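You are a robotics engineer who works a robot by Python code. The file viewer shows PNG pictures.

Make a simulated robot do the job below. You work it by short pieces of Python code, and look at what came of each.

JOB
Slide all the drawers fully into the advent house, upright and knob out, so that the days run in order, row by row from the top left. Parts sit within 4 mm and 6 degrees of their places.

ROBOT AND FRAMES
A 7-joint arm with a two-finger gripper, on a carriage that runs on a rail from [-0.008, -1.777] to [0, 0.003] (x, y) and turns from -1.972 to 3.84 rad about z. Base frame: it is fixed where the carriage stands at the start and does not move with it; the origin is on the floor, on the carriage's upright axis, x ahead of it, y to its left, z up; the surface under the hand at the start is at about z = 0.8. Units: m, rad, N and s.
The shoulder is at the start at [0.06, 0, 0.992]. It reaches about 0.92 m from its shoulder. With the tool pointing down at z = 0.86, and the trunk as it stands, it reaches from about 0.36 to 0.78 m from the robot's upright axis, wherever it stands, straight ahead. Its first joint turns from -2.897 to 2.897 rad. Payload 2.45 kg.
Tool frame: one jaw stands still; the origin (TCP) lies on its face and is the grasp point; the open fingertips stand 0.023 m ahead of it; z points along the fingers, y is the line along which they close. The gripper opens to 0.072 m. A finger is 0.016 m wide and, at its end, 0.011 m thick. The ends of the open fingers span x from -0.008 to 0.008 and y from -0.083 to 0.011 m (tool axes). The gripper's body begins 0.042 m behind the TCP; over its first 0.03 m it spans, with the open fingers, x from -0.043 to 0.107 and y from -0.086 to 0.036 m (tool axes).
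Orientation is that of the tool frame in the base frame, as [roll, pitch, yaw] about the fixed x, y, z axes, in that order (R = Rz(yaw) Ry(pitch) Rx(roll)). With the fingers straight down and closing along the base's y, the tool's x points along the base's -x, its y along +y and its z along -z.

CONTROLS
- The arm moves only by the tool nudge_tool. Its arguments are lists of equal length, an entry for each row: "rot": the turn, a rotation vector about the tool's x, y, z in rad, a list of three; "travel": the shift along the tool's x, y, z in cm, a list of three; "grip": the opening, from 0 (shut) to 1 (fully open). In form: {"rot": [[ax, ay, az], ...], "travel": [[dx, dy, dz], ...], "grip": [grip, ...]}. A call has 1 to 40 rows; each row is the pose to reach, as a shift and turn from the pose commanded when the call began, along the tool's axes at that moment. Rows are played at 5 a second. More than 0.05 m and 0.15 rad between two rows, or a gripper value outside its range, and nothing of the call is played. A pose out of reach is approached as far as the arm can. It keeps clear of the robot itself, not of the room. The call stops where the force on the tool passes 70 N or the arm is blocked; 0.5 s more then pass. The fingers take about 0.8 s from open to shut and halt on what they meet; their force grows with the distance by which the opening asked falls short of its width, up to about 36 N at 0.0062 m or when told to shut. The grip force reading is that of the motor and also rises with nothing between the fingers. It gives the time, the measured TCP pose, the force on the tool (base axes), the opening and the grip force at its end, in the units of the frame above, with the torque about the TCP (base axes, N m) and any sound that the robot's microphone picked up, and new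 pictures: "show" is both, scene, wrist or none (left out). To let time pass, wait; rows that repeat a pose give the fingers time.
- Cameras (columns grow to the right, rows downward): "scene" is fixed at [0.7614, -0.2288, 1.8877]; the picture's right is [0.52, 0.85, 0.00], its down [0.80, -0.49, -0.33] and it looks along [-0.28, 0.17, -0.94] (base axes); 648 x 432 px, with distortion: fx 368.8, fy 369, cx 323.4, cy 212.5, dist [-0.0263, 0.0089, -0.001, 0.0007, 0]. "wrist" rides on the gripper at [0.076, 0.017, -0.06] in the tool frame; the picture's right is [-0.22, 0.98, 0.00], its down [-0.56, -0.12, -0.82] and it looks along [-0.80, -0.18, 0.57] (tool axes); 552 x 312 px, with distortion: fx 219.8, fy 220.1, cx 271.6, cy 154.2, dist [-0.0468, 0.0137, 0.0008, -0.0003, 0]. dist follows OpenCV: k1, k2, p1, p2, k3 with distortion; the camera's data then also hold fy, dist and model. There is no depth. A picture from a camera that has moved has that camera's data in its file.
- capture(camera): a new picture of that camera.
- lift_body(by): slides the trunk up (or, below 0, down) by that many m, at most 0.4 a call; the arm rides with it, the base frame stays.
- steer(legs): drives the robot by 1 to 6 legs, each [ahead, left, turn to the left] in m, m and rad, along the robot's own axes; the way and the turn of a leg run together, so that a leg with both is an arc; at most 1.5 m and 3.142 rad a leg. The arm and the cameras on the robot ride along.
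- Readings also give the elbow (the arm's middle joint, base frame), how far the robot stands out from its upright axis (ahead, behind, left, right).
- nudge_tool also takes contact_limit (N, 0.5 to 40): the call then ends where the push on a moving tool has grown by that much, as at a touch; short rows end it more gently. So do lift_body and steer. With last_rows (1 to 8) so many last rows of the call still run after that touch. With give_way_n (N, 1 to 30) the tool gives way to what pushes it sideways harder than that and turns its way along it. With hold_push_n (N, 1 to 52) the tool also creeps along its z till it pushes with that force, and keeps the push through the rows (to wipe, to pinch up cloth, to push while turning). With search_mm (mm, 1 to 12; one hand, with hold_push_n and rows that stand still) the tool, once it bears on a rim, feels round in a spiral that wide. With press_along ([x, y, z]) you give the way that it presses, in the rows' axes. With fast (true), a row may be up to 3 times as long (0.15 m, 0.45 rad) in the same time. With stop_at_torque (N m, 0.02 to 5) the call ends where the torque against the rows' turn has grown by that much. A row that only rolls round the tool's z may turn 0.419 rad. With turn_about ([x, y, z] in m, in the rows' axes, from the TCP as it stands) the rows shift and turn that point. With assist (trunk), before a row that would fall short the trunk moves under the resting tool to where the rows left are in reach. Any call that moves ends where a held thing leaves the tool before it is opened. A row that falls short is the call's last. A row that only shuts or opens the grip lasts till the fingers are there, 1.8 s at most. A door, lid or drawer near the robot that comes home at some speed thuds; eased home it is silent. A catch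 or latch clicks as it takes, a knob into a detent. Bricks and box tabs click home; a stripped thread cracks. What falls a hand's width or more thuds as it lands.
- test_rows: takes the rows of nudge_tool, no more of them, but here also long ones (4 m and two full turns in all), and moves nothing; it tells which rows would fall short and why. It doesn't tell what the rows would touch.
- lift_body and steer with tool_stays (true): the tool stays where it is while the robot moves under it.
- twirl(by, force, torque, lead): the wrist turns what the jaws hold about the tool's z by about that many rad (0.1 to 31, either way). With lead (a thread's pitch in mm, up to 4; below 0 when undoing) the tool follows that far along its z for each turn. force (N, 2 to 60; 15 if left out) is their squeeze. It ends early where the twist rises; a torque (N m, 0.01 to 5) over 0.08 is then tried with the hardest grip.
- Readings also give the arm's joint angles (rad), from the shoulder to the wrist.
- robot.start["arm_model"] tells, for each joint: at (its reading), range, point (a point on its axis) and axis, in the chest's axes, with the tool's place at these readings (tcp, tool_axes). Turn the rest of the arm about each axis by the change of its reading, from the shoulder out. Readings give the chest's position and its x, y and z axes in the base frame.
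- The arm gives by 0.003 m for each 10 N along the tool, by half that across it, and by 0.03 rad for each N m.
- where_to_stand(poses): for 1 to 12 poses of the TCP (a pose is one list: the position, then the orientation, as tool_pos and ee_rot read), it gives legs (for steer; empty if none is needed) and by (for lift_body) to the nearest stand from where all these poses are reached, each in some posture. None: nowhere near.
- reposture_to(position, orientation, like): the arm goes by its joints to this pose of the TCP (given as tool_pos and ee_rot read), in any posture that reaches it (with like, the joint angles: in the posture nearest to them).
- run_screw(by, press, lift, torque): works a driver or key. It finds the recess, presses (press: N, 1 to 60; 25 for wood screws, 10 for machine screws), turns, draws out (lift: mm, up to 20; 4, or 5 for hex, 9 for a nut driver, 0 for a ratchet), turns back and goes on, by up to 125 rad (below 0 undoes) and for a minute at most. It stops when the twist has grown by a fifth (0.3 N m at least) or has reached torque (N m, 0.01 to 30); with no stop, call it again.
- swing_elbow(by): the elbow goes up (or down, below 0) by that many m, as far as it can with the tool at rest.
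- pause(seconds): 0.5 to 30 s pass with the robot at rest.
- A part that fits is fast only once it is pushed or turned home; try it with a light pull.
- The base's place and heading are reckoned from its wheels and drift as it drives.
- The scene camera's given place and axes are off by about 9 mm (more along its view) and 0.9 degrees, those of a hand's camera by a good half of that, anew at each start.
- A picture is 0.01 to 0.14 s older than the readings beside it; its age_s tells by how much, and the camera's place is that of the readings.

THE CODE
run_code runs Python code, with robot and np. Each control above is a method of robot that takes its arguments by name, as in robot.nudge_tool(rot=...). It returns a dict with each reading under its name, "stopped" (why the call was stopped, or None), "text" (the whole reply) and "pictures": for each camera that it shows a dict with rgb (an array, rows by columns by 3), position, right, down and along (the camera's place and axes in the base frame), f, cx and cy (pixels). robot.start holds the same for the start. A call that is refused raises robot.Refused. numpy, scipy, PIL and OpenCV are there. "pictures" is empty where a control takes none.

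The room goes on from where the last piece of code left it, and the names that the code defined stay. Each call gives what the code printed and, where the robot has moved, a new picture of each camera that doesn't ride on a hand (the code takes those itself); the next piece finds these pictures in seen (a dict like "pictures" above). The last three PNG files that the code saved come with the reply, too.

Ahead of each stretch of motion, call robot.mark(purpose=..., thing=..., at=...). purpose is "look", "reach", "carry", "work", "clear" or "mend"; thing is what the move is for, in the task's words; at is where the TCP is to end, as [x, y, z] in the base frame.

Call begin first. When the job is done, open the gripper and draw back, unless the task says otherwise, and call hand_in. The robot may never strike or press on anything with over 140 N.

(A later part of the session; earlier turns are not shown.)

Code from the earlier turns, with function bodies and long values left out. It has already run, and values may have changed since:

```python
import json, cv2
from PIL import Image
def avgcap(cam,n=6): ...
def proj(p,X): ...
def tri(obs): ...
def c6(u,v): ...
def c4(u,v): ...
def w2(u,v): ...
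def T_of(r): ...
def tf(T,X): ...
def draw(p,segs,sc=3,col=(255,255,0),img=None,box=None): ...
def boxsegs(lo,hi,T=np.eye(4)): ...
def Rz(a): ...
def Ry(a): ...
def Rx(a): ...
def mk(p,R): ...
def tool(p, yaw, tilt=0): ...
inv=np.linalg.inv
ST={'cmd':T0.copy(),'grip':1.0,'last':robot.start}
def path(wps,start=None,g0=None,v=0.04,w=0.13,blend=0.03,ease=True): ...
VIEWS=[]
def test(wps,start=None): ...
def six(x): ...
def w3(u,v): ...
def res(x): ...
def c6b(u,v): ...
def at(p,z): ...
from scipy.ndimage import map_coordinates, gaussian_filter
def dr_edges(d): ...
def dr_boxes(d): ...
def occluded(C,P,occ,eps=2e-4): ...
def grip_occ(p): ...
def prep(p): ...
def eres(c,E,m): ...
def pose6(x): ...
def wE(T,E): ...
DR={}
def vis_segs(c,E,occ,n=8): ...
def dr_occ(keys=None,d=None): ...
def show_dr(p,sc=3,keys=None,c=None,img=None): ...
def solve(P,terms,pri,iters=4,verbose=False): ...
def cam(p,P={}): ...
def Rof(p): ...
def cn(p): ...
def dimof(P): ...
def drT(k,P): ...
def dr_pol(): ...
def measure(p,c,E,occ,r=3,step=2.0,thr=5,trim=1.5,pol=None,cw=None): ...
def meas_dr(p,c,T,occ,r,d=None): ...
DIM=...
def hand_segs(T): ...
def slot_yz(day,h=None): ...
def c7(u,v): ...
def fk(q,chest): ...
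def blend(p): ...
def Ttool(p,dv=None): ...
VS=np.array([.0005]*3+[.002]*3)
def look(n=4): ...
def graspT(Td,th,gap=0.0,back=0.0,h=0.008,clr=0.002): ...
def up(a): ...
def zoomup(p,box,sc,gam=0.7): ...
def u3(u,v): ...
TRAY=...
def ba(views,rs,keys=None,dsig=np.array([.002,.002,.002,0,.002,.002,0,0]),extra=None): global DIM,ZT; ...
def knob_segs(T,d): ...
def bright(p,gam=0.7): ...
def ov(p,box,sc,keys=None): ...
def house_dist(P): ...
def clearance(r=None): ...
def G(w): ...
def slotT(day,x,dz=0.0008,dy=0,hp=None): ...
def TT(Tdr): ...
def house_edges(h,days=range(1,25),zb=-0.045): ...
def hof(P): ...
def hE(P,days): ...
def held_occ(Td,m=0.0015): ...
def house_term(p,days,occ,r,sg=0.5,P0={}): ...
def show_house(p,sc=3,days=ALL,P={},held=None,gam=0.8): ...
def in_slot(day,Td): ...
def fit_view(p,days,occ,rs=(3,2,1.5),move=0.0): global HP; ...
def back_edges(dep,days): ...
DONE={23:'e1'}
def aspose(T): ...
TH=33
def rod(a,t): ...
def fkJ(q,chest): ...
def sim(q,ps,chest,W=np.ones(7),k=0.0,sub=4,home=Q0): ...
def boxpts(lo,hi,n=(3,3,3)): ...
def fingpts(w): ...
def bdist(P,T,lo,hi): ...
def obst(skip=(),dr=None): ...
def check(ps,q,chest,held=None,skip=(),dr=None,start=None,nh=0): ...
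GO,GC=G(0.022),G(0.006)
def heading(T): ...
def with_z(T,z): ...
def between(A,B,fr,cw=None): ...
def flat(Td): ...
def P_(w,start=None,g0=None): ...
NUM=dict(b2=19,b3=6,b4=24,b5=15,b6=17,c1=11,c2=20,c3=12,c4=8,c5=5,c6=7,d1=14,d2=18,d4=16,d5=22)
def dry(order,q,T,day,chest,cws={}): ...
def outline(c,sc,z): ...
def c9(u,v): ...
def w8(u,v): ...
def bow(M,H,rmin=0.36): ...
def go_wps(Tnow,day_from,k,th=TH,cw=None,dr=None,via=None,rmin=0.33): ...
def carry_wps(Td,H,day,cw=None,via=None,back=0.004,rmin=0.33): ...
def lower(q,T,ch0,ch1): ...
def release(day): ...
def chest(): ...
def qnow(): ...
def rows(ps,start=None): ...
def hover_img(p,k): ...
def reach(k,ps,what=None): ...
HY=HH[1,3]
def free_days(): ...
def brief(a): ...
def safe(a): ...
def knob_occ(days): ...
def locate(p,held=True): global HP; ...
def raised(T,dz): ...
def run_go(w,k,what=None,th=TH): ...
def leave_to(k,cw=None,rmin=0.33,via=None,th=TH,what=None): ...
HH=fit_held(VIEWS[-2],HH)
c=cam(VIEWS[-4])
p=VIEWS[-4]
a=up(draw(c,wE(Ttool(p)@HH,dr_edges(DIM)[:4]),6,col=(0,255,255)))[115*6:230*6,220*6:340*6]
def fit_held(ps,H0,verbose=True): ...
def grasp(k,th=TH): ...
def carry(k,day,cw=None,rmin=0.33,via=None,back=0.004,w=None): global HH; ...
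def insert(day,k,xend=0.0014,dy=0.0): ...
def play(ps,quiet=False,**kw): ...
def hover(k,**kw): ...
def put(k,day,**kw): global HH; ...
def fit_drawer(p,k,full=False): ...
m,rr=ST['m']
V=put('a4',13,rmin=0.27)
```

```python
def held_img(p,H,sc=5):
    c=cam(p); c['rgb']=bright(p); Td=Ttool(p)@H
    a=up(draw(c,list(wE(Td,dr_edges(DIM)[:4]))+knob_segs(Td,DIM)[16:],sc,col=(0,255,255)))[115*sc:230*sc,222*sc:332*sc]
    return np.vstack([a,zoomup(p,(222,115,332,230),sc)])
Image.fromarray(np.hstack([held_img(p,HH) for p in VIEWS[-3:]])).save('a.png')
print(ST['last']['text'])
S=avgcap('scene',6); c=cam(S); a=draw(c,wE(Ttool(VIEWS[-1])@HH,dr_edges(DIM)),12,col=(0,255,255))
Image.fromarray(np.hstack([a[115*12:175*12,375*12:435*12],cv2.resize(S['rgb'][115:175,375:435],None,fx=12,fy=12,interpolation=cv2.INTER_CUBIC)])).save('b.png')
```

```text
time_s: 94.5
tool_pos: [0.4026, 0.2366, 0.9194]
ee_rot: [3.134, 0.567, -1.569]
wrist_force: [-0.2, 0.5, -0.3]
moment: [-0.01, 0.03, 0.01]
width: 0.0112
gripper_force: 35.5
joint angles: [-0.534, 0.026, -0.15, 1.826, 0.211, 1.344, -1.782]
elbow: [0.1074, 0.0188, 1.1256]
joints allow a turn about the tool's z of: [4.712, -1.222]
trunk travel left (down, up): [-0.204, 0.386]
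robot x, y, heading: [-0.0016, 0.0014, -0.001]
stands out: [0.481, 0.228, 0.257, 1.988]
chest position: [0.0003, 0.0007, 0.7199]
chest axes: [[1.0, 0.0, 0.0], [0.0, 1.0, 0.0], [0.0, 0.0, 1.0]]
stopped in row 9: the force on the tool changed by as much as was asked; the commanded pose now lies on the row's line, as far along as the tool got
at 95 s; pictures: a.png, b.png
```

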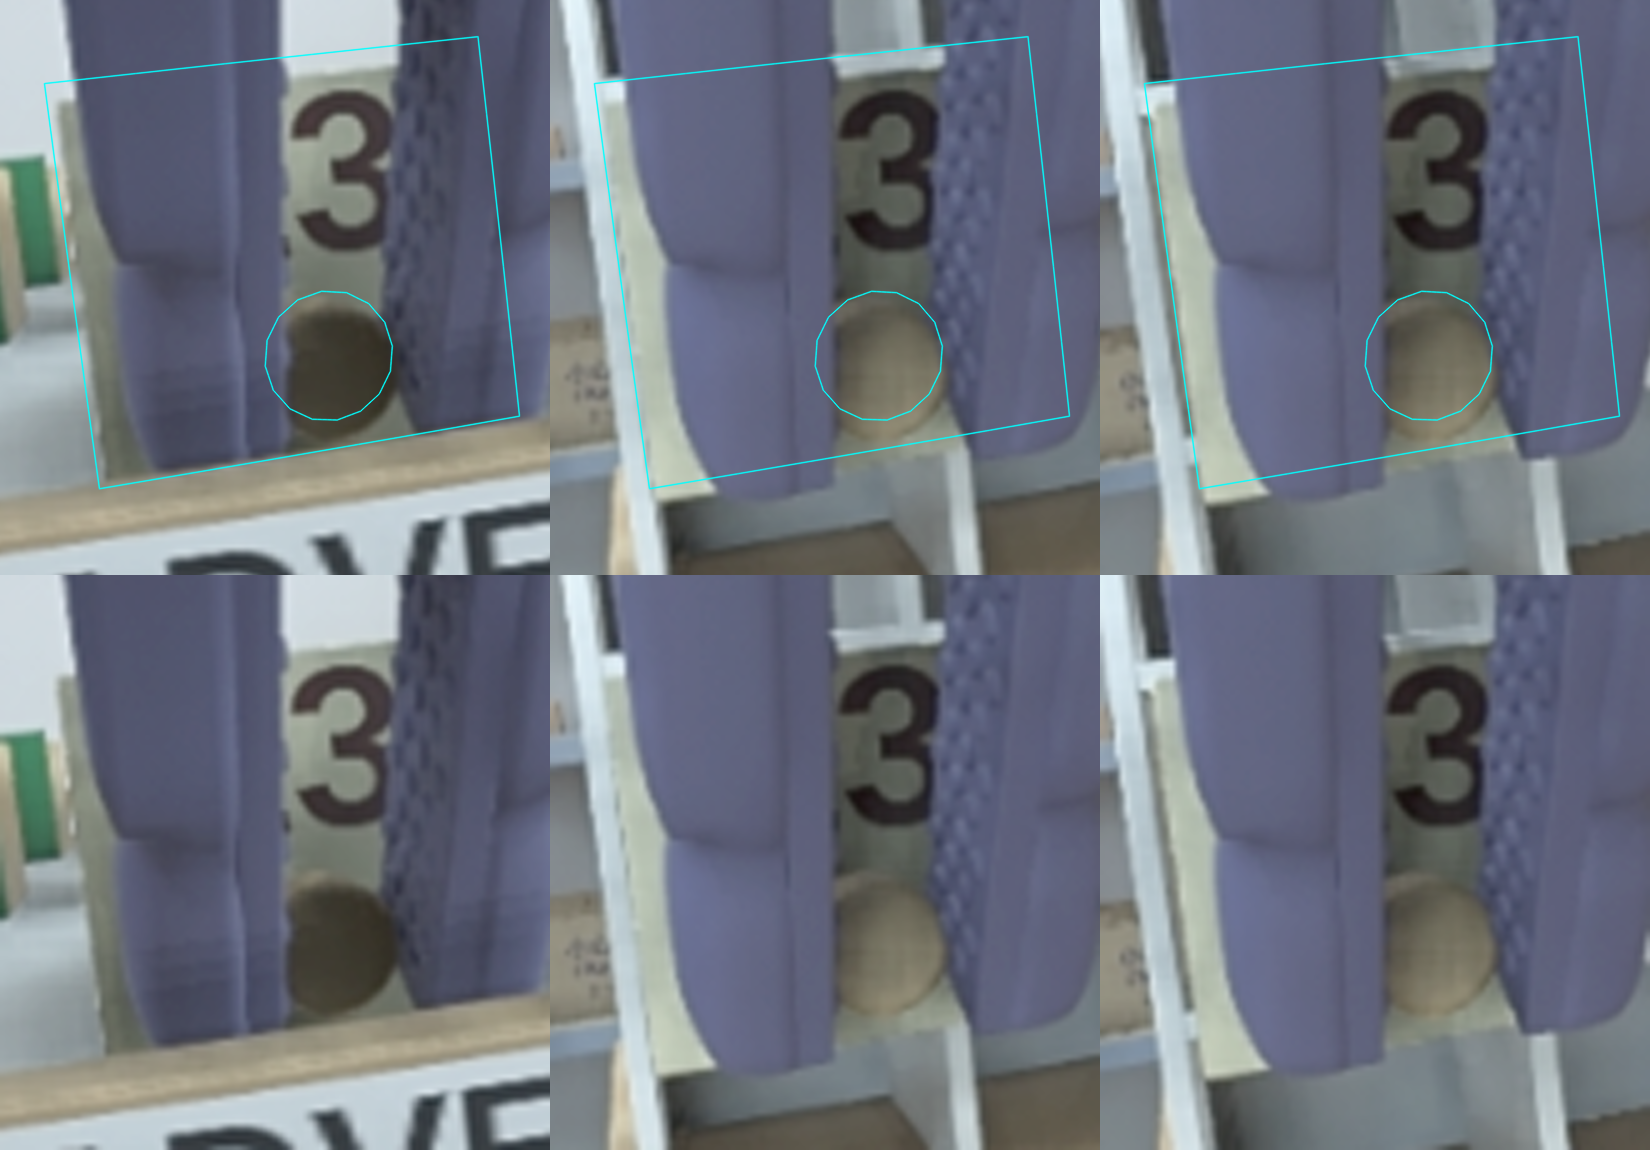

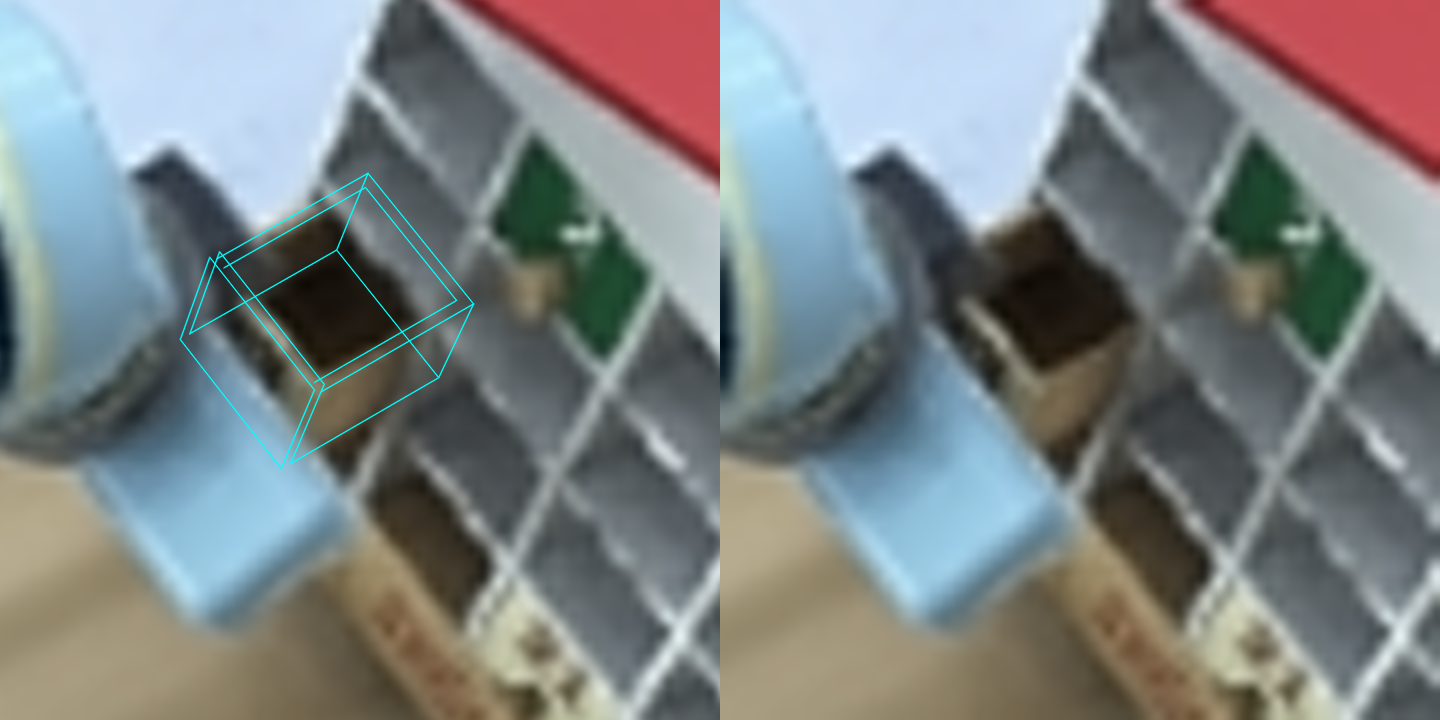

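```python
def fit_held2(ps,H0,verbose=True):
    E=dr_edges(DIM)[[0,1,3]]; s=np.linspace(.03,.97,60); L=np.concatenate([a+(b-a)*s[:,None] for a,b in E]); idx=np.repeat([0,1,2],60)
    Nl=np.array([[0,0,1],[0,0,1],[0,1,0.]])[idx]; p=ps[0]; c=cam(p); Tt=Ttool(p); Td=Tt@H0
    ok=~occluded(c['position'],tf(Td,L),grip_occ(p)+[(Td,*dr_boxes(DIM)[2])]); L,Nl,idx=L[ok],Nl[ok],idx[ok]
    def smp(im,u): return np.stack([map_coordinates(im[...,k],[u[:,1],u[:,0]],order=1) for k in range(3)],-1)
    best=[]
    for dx in np.arange(-.002,.0021,.0004):
        for dy in (-.0003,-.00015,0,.00015,.0003):
            P0=L+[dx,dy,0]; dzs=np.arange(-.003,.0031,.0001)
            Pz=(P0[None]+dzs[:,None,None]*np.array([0,0,1.])).reshape(-1,3); u=proj(c,tf(Td,Pz)); n=proj(c,tf(Td,Pz+1e-4*np.tile(Nl,(len(dzs),1))))-u; n/=np.linalg.norm(n,axis=1,keepdims=True)
            g=np.min([np.linalg.norm(smp(prep(q),u+.6*n)-smp(prep(q),u-.6*n),axis=1) for q in ps],0).reshape(len(dzs),-1)
            sc=sum(np.sqrt(g[:,idx==i]).mean(1) for i in range(3) if (idx==i).any())-0.25*((dx/.001)**2+(dy/.0002)**2)-0.1*(dzs/.001)**2
            j=sc.argmax(); best.append((sc[j],dx,dy,dzs[j]))
    b=max(best)
    if verbose: print('held: score',round(b[0],1),'d mm',(np.array(b[1:])*1e3).round(2))
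    return H0@mk(b[1:],np.eye(3))
HH=fit_held2(VIEWS[-3:-1],ST['H0']); V=VIEWS[-1]; print(in_slot(13,Ttool(V)@HH).tolist())
Image.fromarray(np.hstack([held_img(p,HH) for p in VIEWS[-3:]])[:575]).save('a.png')
```

```text
held: score 13.6 d mm [-0.8  0.  -2. ]
[-38.03, -1.08, 1.57, -0.03, -0.04, 0.13, -1.11, 1.6]
at 95 s; pictures: a.png
```

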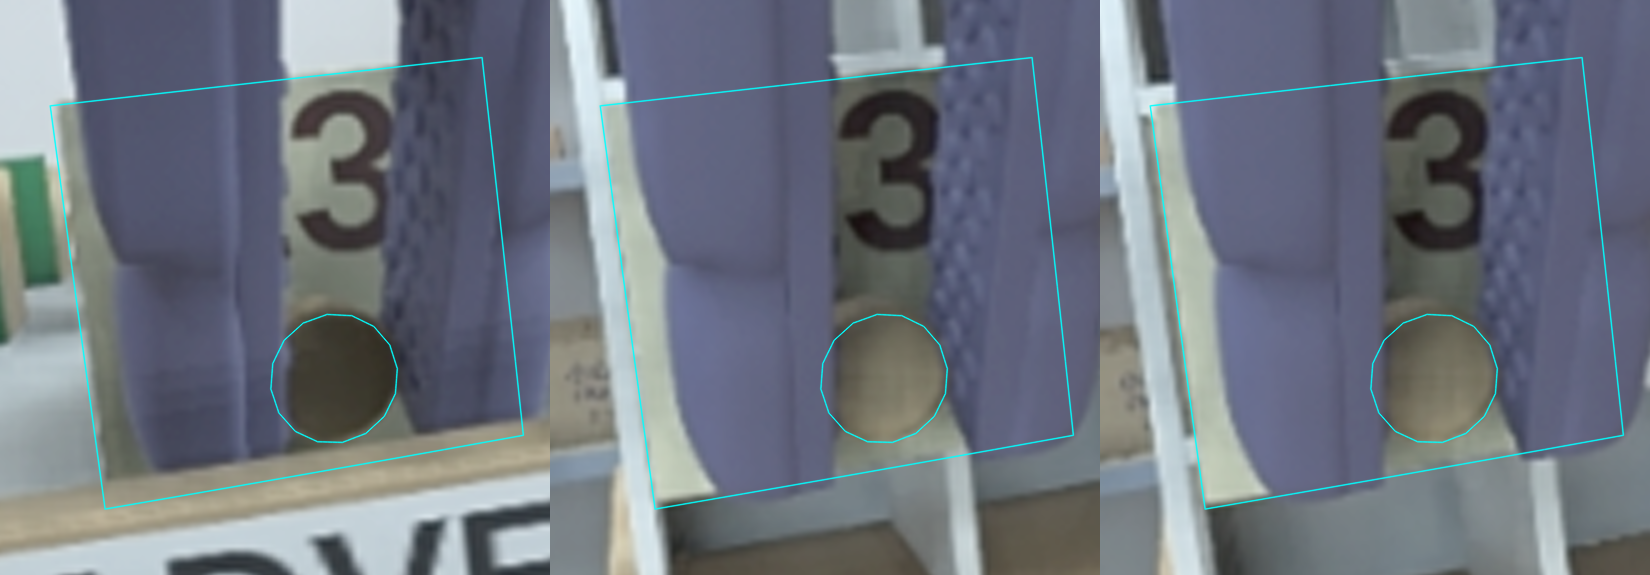

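```python
import inspect
def fit_held2(ps,H0,verbose=True):
    E=dr_edges(DIM)[[0,1,3]]; s=np.linspace(.03,.97,60); L=np.concatenate([a+(b-a)*s[:,None] for a,b in E]); idx=np.repeat([0,1,2],60)
    Nl=np.array([[0,0,1],[0,0,1],[0,1,0.]])[idx]; p=ps[0]; c=cam(p); Tt=Ttool(p); Td=Tt@H0
    ok=~occluded(c['position'],tf(Td,L),grip_occ(p)+[(Td,*dr_boxes(DIM)[2])]); L,Nl,idx=L[ok],Nl[ok],idx[ok]
    hid=occluded(c['position'],tf(Td,L+[0,0,-.002]),TRAY)
    def smp(im,u): return np.stack([map_coordinates(im[...,k],[u[:,1],u[:,0]],order=1) for k in range(3)],-1)
    best=[]
    for dx in np.arange(-.002,.0021,.0004):
        for dy in (-.0003,-.00015,0,.00015,.0003):
            P0=L+[dx,dy,0]; dzs=np.arange(-.003,.0031,.0001)
            Pz=(P0[None]+dzs[:,None,None]*np.array([0,0,1.])).reshape(-1,3); u=proj(c,tf(Td,Pz)); n=proj(c,tf(Td,Pz+1e-4*np.tile(Nl,(len(dzs),1))))-u; n/=np.linalg.norm(n,axis=1,keepdims=True)
            gs=[np.linalg.norm(smp(prep(q),u+.6*n)-smp(prep(q),u-.6*n),axis=1).reshape(len(dzs),-1) for q in ps]
            gs[0][:,hid]=25; g=np.min(gs,0)
            sc=sum(np.sqrt(g[:,idx==i]).mean(1) for i in range(3) if (idx==i).any())-0.3*((dx/.001)**2+(dy/.0002)**2)-0.1*(dzs/.001)**2
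            j=sc.argmax(); best.append((sc[j],dx,dy,dzs[j]))
    b=max(best)
    if verbose: print('held: score',round(b[0],1),'d mm',(np.array(b[1:])*1e3).round(2))
    return H0@mk(b[1:],np.eye(3))
HH=fit_held2(VIEWS[-3:-1],ST['H0'])
def fit_drawer(p,k,full=False):
    x0=DR[k].copy(); others=[j for j in DR if j!=k and np.linalg.norm(DR[j][:2]-x0[:2])<0.2]
    for r_ in (7,5,3,2,1.5,1.5):
        P={k:DR[k].copy(),p['id']:p['dv'].copy()}; pri={k:(x0,np.array([.005,.005,.005,.1,.1,.2]) if full else np.array([.003,.003,.0002,.02,0,0])),p['id']:(0,VS)}
        occ=dr_occ([k]+others)+TRAY; m=meas_dr(p,cam(p),pose6(DR[k]),occ,r_)
        C_=tf(inv(pose6(DR[k])),cam(p)['position'])[0]; drop=[0,12]
        if abs(C_[1])<0.036: drop+=[5,6,13,14,16,17]
        keep=~np.isin(m['I'],drop); m={a:(b[keep] if a!='n' else b) for a,b in m.items()}
        fn=lambda P:eres(cam(p,P),wE(pose6(P[k]),dr_edges(DIM)),m)/0.5
        P,C=solve(P,[([k,p['id']],fn,max(0.8,r_/2))],pri,3); DR[k]=P[k]; p['dv']=P[p['id']]
    res=np.abs(fn(P)*.5); ST['cmd']=Ttool(p); ST['m']=(m,fn(P)*.5)
    print(k,'moved mm',((DR[k]-x0)[:3]*1e3).round(1),'deg',np.rad2deg(DR[k]-x0)[3:].round(1),'n',len(res),'res',np.median(res).round(2),'out',(res>0.8).mean().round(2),'dv',(p['dv']*1e3).round(1))
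    return np.median(res),(res>0.8).mean()
def carry_wps(Td,H,day,cw=None,via=None,back=0.004,rmin=0.33):
    A=Td.copy(); A[:3,3]+=[0,0,0.03]-back*Td[:3,0]; Ad=with_z(flat(A),0.868)
    Bd=slotT(day,-0.112,0.003); w=[A,Ad]
    for i,M in enumerate(between(Ad,Bd,[1/3,2/3],cw)):
        if via is not None: M[:3,3]=via[i]
        w.append(bow(with_z(M,max(M[2,3],0.868)),H,rmin))
    return [(T@inv(H),GC) for T in w+[Bd,slotT(day,-0.062,0.003)]]
def carry(k,day,cw=None,rmin=0.33,via=None,back=0.004,w=None):
    global HH
    Td=ST['cmd']@HH; dr=dict(DR); dr.pop(k)
    ps=P_(w or carry_wps(Td,HH,day,cw=cw,rmin=rmin,via=via,back=back)); q,a=check(ps,qnow(),chest(),held=HH,dr=dr,nh=2); print('carry',q.round(1),brief(a)); assert safe(a)
    t=robot.test_rows(**rows(ps[:39]+([(TT(slotT(day,0)),GC)] if len(ps)<40 else [])))['text']; assert t.startswith('every'),t
    robot.mark(purpose='carry',thing='drawer %d'%day,at=TT(slotT(day,-0.062,0.003))[:3,3].round(4).tolist())
    r=play(ps,quiet=True); assert not r['stopped']; DR.pop(k); NUM[k]=day
    p=look(); res,n=locate(p); HH=fit_held2([ST['Vg'],p],ST['H0']); s=in_slot(day,Ttool(p)@HH); ST['Vm']=p
    a,b=[up(q['rgb'])[132:200,281:298].astype(float).mean(2) for q in (ST['Vg'],p)]
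    print('at mouth',s.tolist(),'w',r['width'],'same grip',np.corrcoef(a[8:35].ravel(),b[8:35].ravel())[0,1].round(2))
    assert res<0.3 and n>150 and np.abs(s[1:3]-[0,3]).max()<4 and r['width']>0.0095
    return p
def grasp(k,th=TH):
    Td=pose6(DR[k])
    r=play(path([(graspT(Td,th,gap=0.0035,back=0.012,clr=0.003),GO),(graspT(Td,th,gap=0.002,clr=0.0027),G(0.021))],v=0.016,blend=0.008),quiet=True); assert not r['stopped']
    Tg=graspT(Td,th,gap=0.0003,clr=0.0027); Tr=T_of(r); e=(inv(Td)@Tr)[:3,3]-(inv(Td)@Tg)[:3,3]
    B=ST['cmd'].copy(); B[:3,3]-=Td[:3,:3]@(e*[0.6,0.8,0.6]); Tm=B.copy(); Tm[:3,3]=0.3*ST['cmd'][:3,3]+0.7*B[:3,3]
    r=play([(Tm,G(0.0205)),(B,G(0.0165)),(B,GC)],quiet=True); p=look(); ST['Vg']=p
    H=inv(Ttool(p))@Td; print('grasp: err before',(e*1e3).round(1),'F',r['wrist_force'],'w',r['width'],'y',round(H[1,3]*1e3,1))
    yaw=np.arcsin(H[1,0]); H=H@mk([0,0,0],Rz(-0.6*yaw)); H[1,3]=HY; ST['H0']=H
    assert 0.0095<r['width']<0.0135
    return H,p
def slide(day,k):
    for i in range(3):
        p,s=insert(day,k)
        if day in DONE or s[0]<-46: break
    Image.fromarray(np.hstack([held_img(ST.get('Vm',p),HH,4)[:460],show_house(p,2,days=[day],held=Ttool(p)@HH)[110:570]])).save('p%d.png'%day); assert day in DONE; return p
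def put(k,day,**kw):
    global HH
    HH,_=grasp(k); carry(k,day,**kw); return slide(day,k)
V=slide(13,'a4')
```

```text
held: score 13.6 d mm [-0.8  0.  -2. ]
house: dv [-0.1  0.1 -0.7  0.  -0.2 -0.2] n 730 res 0.15 out 0.01 HP [0.5318 0.2982 0.8442] [9.037e+01 5.000e-02 1.300e-01]
day 13 in slot [-2.91, 0.9, 1.19, 0.11, 0.05, 0.19, 1.0, 1.15] F [-0.1, 0.3, -0.8] t 97.4 stopped in row 12: of 12 []
house: dv [ 0.   0.5 -1.1  0.2 -0.1 -1.5] n 740 res 0.16 out 0.01 HP [0.532  0.2984 0.8443] [9.034e+01 5.000e-02 1.300e-01]
day 13 in slot [-2.36, 0.16, 1.03, 0.12, 0.04, 0.14, 0.27, 0.99] F [0.3, -0.3, -1.0] t 98.4 stopped in row 2:  of 3 []
house: dv [-0.2  0.4 -1.   0.7  0.2 -1.2] n 742 res 0.16 out 0.01 HP [0.5321 0.2985 0.8443] [9.032e+01 5.000e-02 1.300e-01]
day 13 in slot [-2.21, -0.31, 0.88, 0.05, 0.13, -0.22, -0.26, 0.77] F [0.4, -0.6, 0.2] t 99.3 stopped in row 2:  of 3 []
Traceback (most recent call last):
  File "code51", line 72, in <module>
    V=slide(13,'a4')
  File "code51", line 68, in slide
    Image.fromarray(np.hstack([held_img(ST.get('Vm',p),HH,4)[:460],show_house(p,2,days=[day],held=Ttool(p)@HH)[110:570]])).save('p%d.png'%day); assert day in DONE; return p
                                                                                                                                                       ^^^^^^^^^^^
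AssertionError
at 99 s; pictures: scene, p13.png
```

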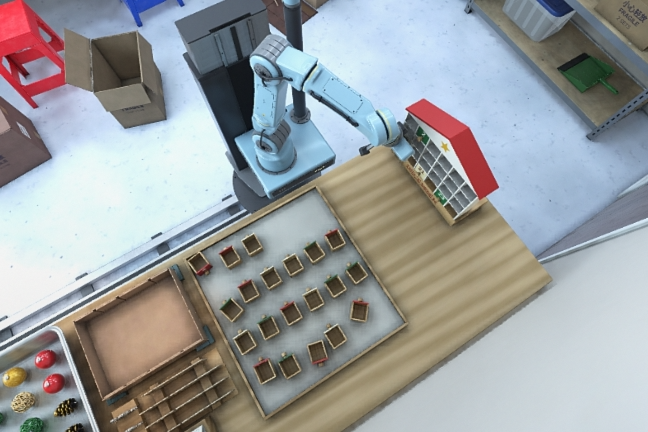

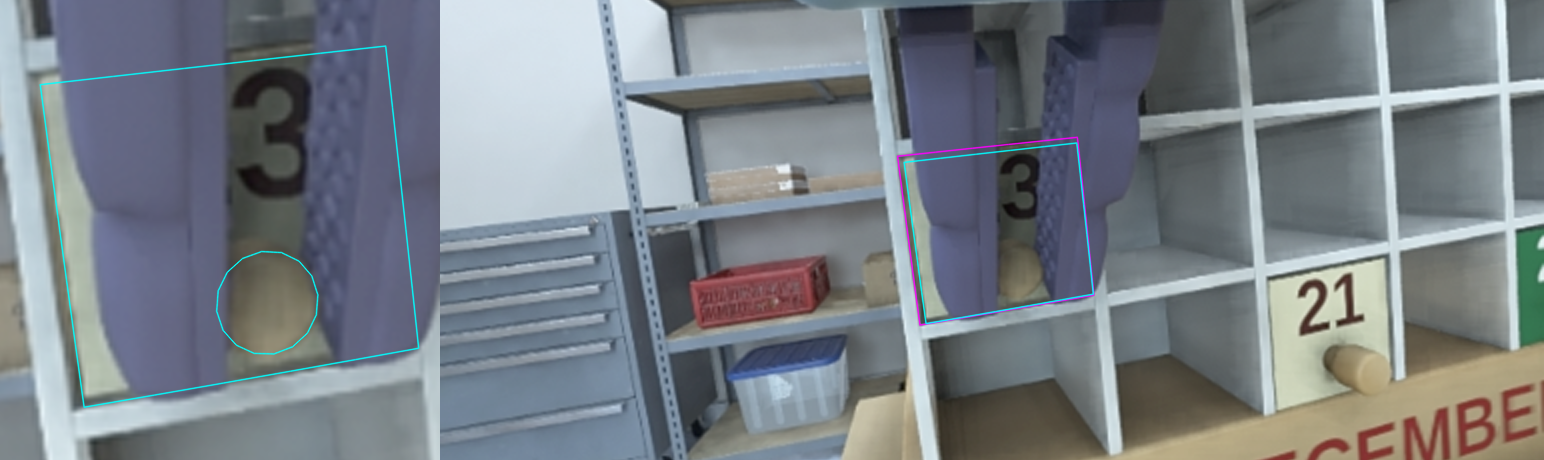

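```python
p=VIEWS[-1]; p['rgb']=avgcap('wrist',10)['rgb']; p.pop('sm',None)
c=cam(p); c['rgb']=bright(p); sc=9
a=draw(c,hE({},[13])[:4],sc,col=(255,0,255)); a=up(draw(c,wE(Ttool(p)@HH,dr_edges(DIM)[:4]),sc,col=(0,255,255),img=a))[120*sc:225*sc,222*sc:312*sc]
Image.fromarray(np.hstack([a,zoomup(p,(222,120,312,225),sc)])).save('a.png')
# depth of the plate from its height in the picture (corners at the left edge), mouth view
print(in_slot(13,Ttool(p)@ST['H0']).tolist())
S=avgcap('scene',8); Image.fromarray(cv2.resize(S['rgb'][130:190,385:445],None,fx=12,fy=12,interpolation=cv2.INTER_CUBIC)).save('b.png')
```

```text
[-1.4, -0.3, 2.88, 0.05, 0.13, -0.22, -0.25, 2.77]
at 99 s; pictures: a.png, b.png
```

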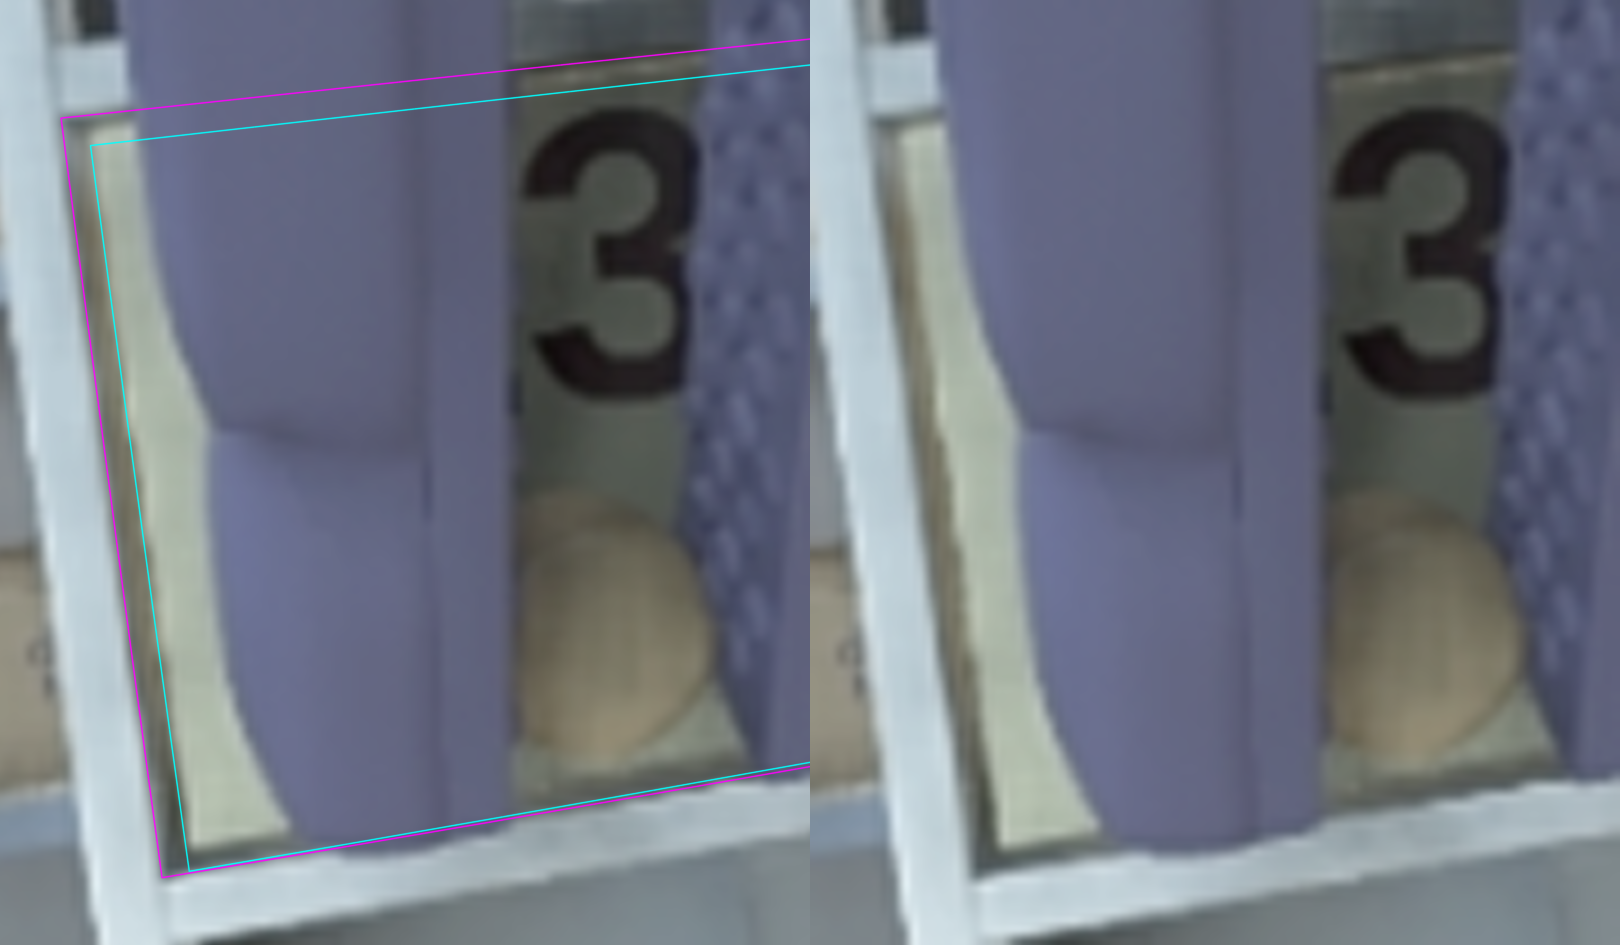

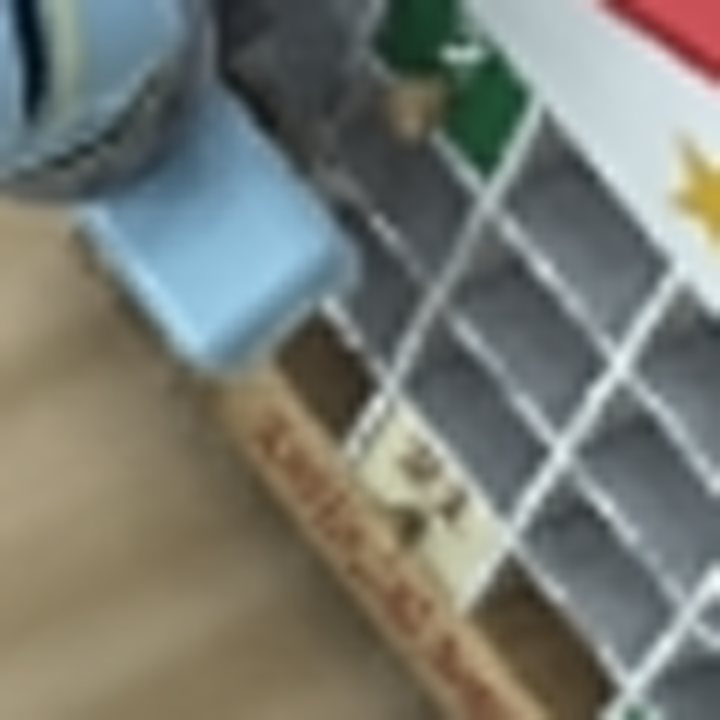

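```python
ims=[zoomup(q,(226,122,312,222),5,0.6) for q in VIEWS[-6:-4]+VIEWS[-3:-2]+VIEWS[-1:]]
a=np.hstack(ims)
for y in (50,150,260,410,465): a[y,::3]=(255,255,0)
Image.fromarray(a).save('a.png')
def shift(p,q,box):
    A=zoomup(p,box,4).astype(np.float32).mean(2); b2=(box[0]-3,box[1]-4,box[2]+3,box[3]+4); B=zoomup(q,b2,4).astype(np.float32).mean(2)
    r=cv2.matchTemplate(B,A,cv2.TM_CCOEFF_NORMED); y,x=np.unravel_index(r.argmax(),r.shape); return (x/4-3,y/4-4,round(float(r.max()),2))
for q in VIEWS[-4:]: print('top of 3',shift(VIEWS[-5],q,(283,131,297,146)),'low of 3',shift(VIEWS[-5],q,(283,152,296,170)),'knob',shift(VIEWS[-5],q,(283,172,296,204)))
```

```text
top of 3 (np.float64(-0.5), np.float64(0.0), 0.99) low of 3 (np.float64(-0.5), np.float64(0.0), 0.99) knob (np.float64(0.0), np.float64(0.25), 0.99)
top of 3 (np.float64(0.25), np.float64(-1.0), 0.99) low of 3 (np.float64(0.25), np.float64(-0.75), 0.98) knob (np.float64(-0.25), np.float64(0.75), 0.97)
top of 3 (np.float64(0.25), np.float64(-1.0), 0.98) low of 3 (np.float64(0.25), np.float64(-0.75), 0.99) knob (np.float64(-0.25), np.float64(0.75), 0.97)
top of 3 (np.float64(0.5), np.float64(-1.0), 0.99) low of 3 (np.float64(0.25), np.float64(-0.75), 0.99) knob (np.float64(-0.25), np.float64(0.5), 0.97)
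at 99 s; pictures: a.png
```

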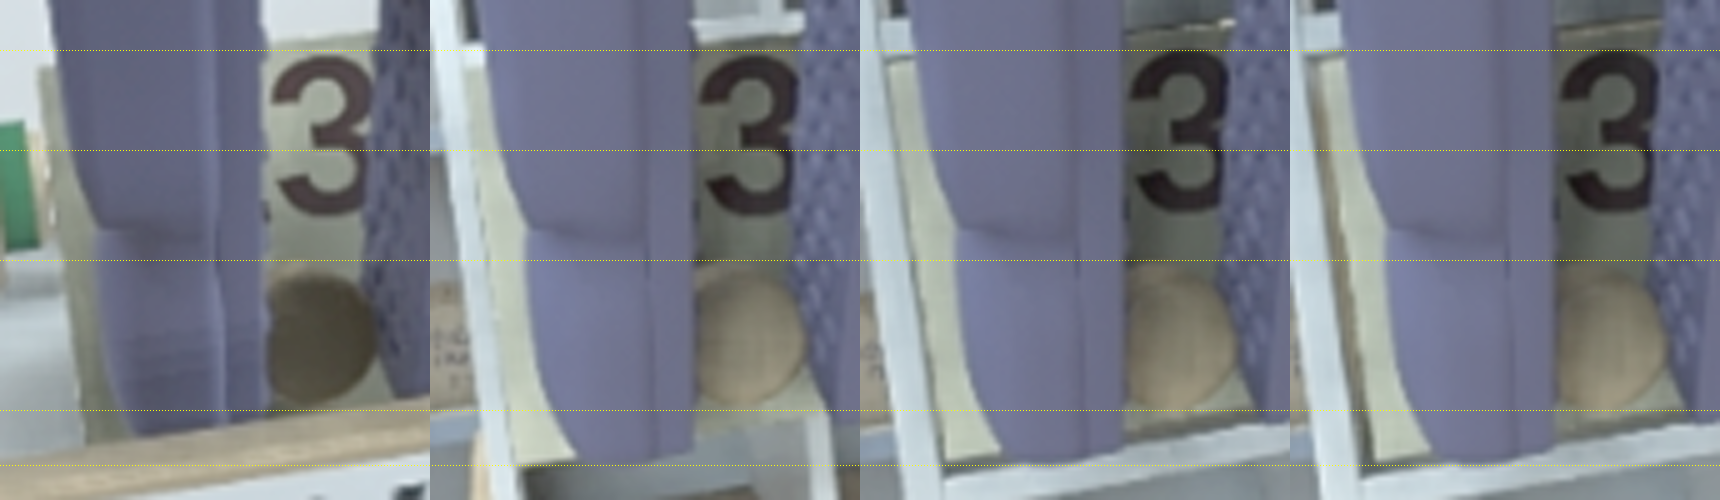

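```python
GP=G(0.017); TH2=36
def pushT(day,x,th=TH2): return graspT(slotT(day,x,0),th,gap=0.0018,clr=0.0)
def tip_x(day,T): return tf(inv(slotT(day,0,0))@T,[-.008,0,.023])[0,0]
T=ST['cmd'].copy(); print(tip_x(13,T)); T[:3,3]+=slotT(13,0)[:3,:3]@[0,0.0015,0]
robot.mark(purpose='work',thing='drawer 13: press home with the fingertips',at=pushT(13,0)[:3,3].round(4).tolist())
r=play([(T,GP),(pushT(13,-.003,34),GP),(pushT(13,-.0015,35),GP)]+[(pushT(13,x),GP) for x in (-.0003,.0008,.0018,.0028)],contact_limit=3)
V=look(); locate(V); print('tip',tip_x(13,Ttool(V)))
c=cam(V); c['rgb']=bright(V); a=up(draw(c,hE({},[13])[:4],7,col=(255,0,255)))[120*7:235*7,222*7:342*7]
Image.fromarray(np.hstack([a,zoomup(V,(222,120,342,235),7)])).save('a.png')
```

```text
-0.004863699319808654
t 101.1 pos [0.3983, 0.2763, 0.9168] err mm [-0.4 -4.4 -0.5] F [-0.1, 0.1, 0.3] w 0.0176 gf 0.0 q [-0.565, 0.051, -0.105, 1.822, 0.309, 1.248, -1.728] stopped in row 6: the force on the tool changed by as much as was asked; the commanded pose now lies on the row's line, as far along as the tool got
house: dv [-0.7 -0.4 -0.8 -0.5  1.5 -0.7] n 721 res 0.18 out 0.02 HP [0.5319 0.2985 0.8443] [9.031e+01 4.000e-02 1.200e-01]
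tip -0.0011642132777200352
at 101 s; pictures: scene, a.png
```

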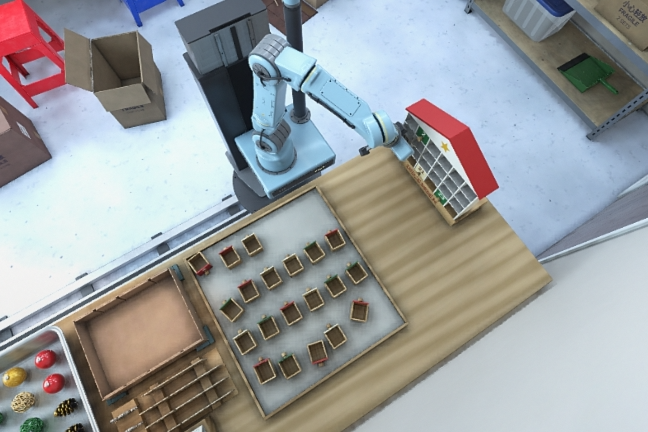

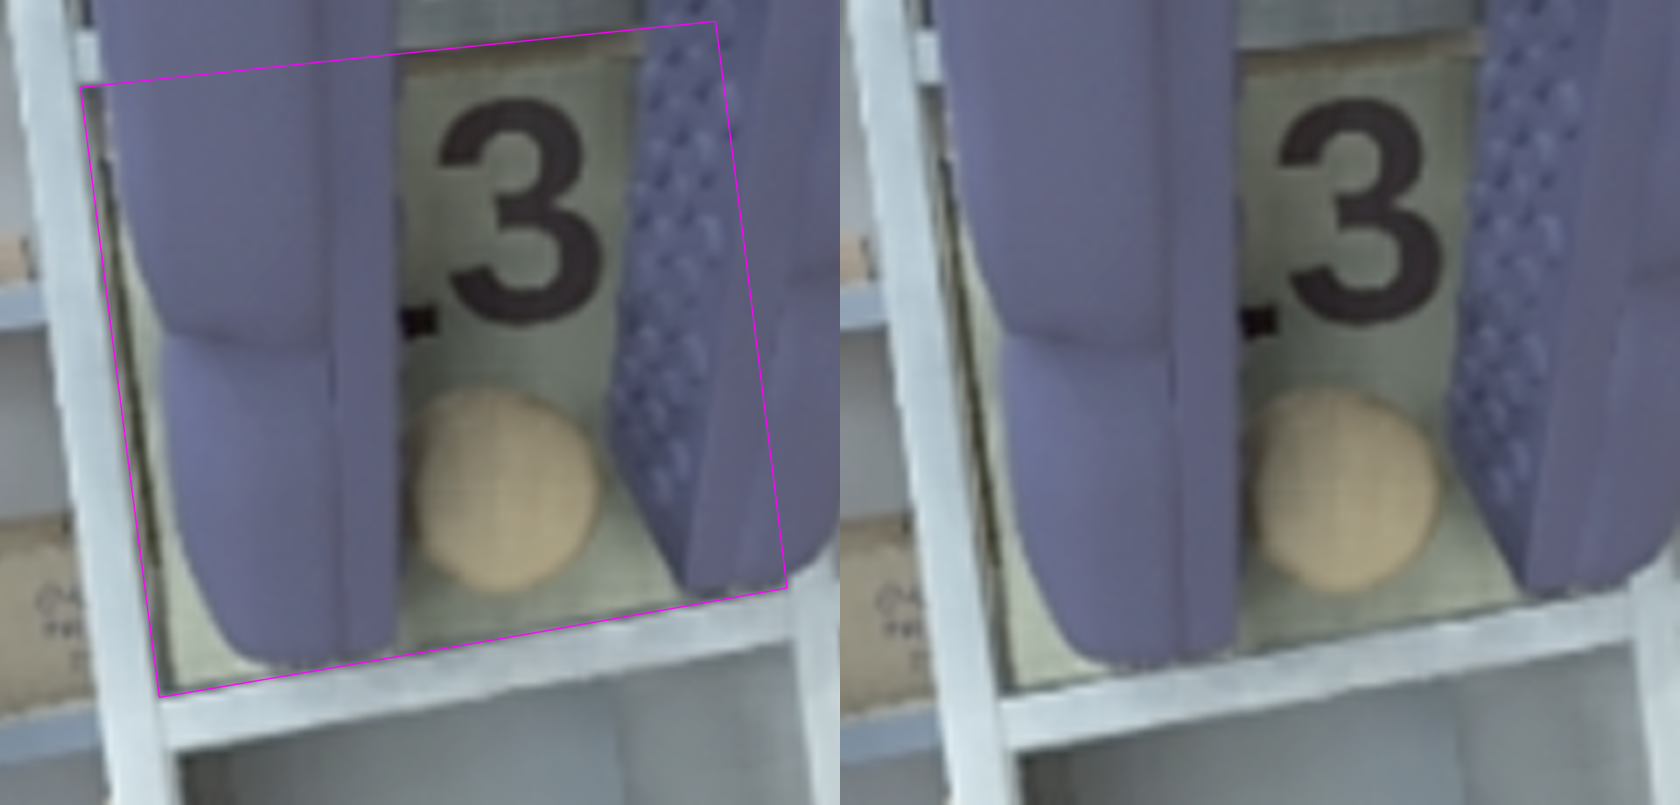

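```python
DONE[13]='a4'; ST['day']=13
def insert(day,k,th=TH):
    held=ST['grip']<G(0.01); x0=in_slot(day,ST['cmd']@HH)[0]/1e3 if held else tip_x(day,ST['cmd'])
    robot.mark(purpose='work',thing='drawer %d: slide home in its cubby'%day,at=pushT(day,0)[:3,3].round(4).tolist())
    ps=[]
    if held:
        xs=[x for x in (-.061,-.057,-.0535,-.0505,-.048,-.045,-.0405,-.0357,-.031,-.0262,-.0215,-.0167,-.0125) if x0+0.0015<x]
        ps=[(TT(slotT(day,x,np.interp(x,[-.035,-.015],[.0027,.0014]))),GC) for x in xs]
        ps+=[(TT(slotT(day,max(-.0105,x0),0.001,0.001)),GP)]; x0=max(-.0105,x0)-0.0027
    ps+=[(pushT(day,x,np.interp(x,[-.013,-.003],[th,TH2])),GP) for x in (-.010,-.0065,-.0035,-.0015,-.0003,.0008,.0018) if x>x0+0.0008]
    r=play(ps,quiet=None,contact_limit=3.5)
    if r['stopped']: ST['grip']=GC if r['width']<0.0135 else GP
    p=look(); locate(p); tx=tip_x(day,Ttool(p))*1e3
    print('day',day,'tip x',round(tx,1),'F',r['wrist_force'],'w',r['width'],'t',r['time_s'],(r['stopped'] or 'no stop')[:18],'of',len(ps),[l for l in r['text'].split('\n') if 'ound' in l or 'thud' in l])
    if r['width']<0.0135: print('  held at',in_slot(day,Ttool(p)@HH).tolist())
    elif tx>-2.0: DONE[day]=k; ST['day']=day
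    return p,tx
def slide(day,k):
    for i in range(3):
        p,tx=insert(day,k)
        if day in DONE or not -49<tx<-5: break
    Image.fromarray(np.hstack([held_img(ST.get('Vm',p),HH,4)[:460],show_house(p,2,days=[day])[110:570]])).save('p%d.png'%day); assert day in DONE; return p
def run_go(w,k,what=None,th=TH):
    day=ST['day']
    ps=P_(w); q,a=check(ps[1:]+[(graspT(pose6(DR[k]),th,gap=0.002),GO)],qnow(),chest(),skip=[k]); print('go',k,q.round(1),brief(a)); assert safe(a)
    t=robot.test_rows(**rows(ps[:40]))['text']; assert t.startswith('every'),t
    robot.mark(purpose='reach',thing=(what or 'drawer %s'%NUM.get(k,'(number not yet read)'))+' (knob)',at=graspT(pose6(DR[k]),th)[:3,3].round(4).tolist())
    r=play(ps,quiet=True); assert not r['stopped']
    p=look(); p['keys']=list(DR); return p
V=hover('a3',rmin=0.27)
HH,_=grasp('a3')
robot.mark(purpose='carry',thing='drawer 3',at=TT(slotT(3,-0.062,0.003))[:3,3].round(4).tolist())
c0=chest(); r=robot.lift_body(by=0.11); ST['last']=r; ST['cmd']=T_of(r); print(r['stopped'],r['tool_pos'],r['chest position'],r['width'])
Td=ST['cmd']@HH; Bd=slotT(3,-0.112,0.003); w=[(bow(M,HH,0.33)@inv(HH),GC) for M in between(flat(Td),Bd,[1/3,2/3])]+[(TT(Bd),GC),(TT(slotT(3,-0.062,0.003)),GC)]
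V=carry('a3',3,w=w); V=slide(3,'a3')
```

```text
go a3 [ 0.1 -0.  -0.7  2.1  0.4  0.8 -1.5] {'rows': 16}
a3 moved mm [ 1.2 -2.   0.1] deg [1.1 0.  0. ] n 79 res 0.24 out 0.03 dv [ 0.3  0.1  0.5  0.3 -0.4 -0. ]
grasp: err before [-2.8  1.4  0.8] F [0.0, -0.8, 1.1] w 0.0114 y -7.2
None [0.3842, -0.2502, 0.9441] [0.0, 0.0006, 0.8303] 0.0114
carry [-0.5  0.3 -0.3  1.6  0.2  1.5 -2. ] {'rows': 14}
house: dv [-0.4 -0.8  0.   0.2  0.3  0.7] n 1003 res 0.1 out 0.0 HP [0.5317 0.2984 0.8443] [9.03e+01 4.00e-02 1.10e-01]
held: score 15.0 d mm [ 0.  -0.3  0.1]
at mouth [-58.84, -1.14, 3.4, 0.16, 0.03, 0.15, -1.0, 3.38] w 0.0114 same grip 0.89
house: dv [ 0.3 -0.5 -1.3  0.5 -0.4  0.4] n 1098 res 0.11 out 0.0 HP [0.5315 0.2987 0.8442] [9.03e+01 5.00e-02 1.00e-01]
day 3 tip x -1.0 F [0.9, -0.3, 0.4] w 0.0172 t 117.0 no stop of 20 []
at 117 s; pictures: scene, h.png, p3.png
```

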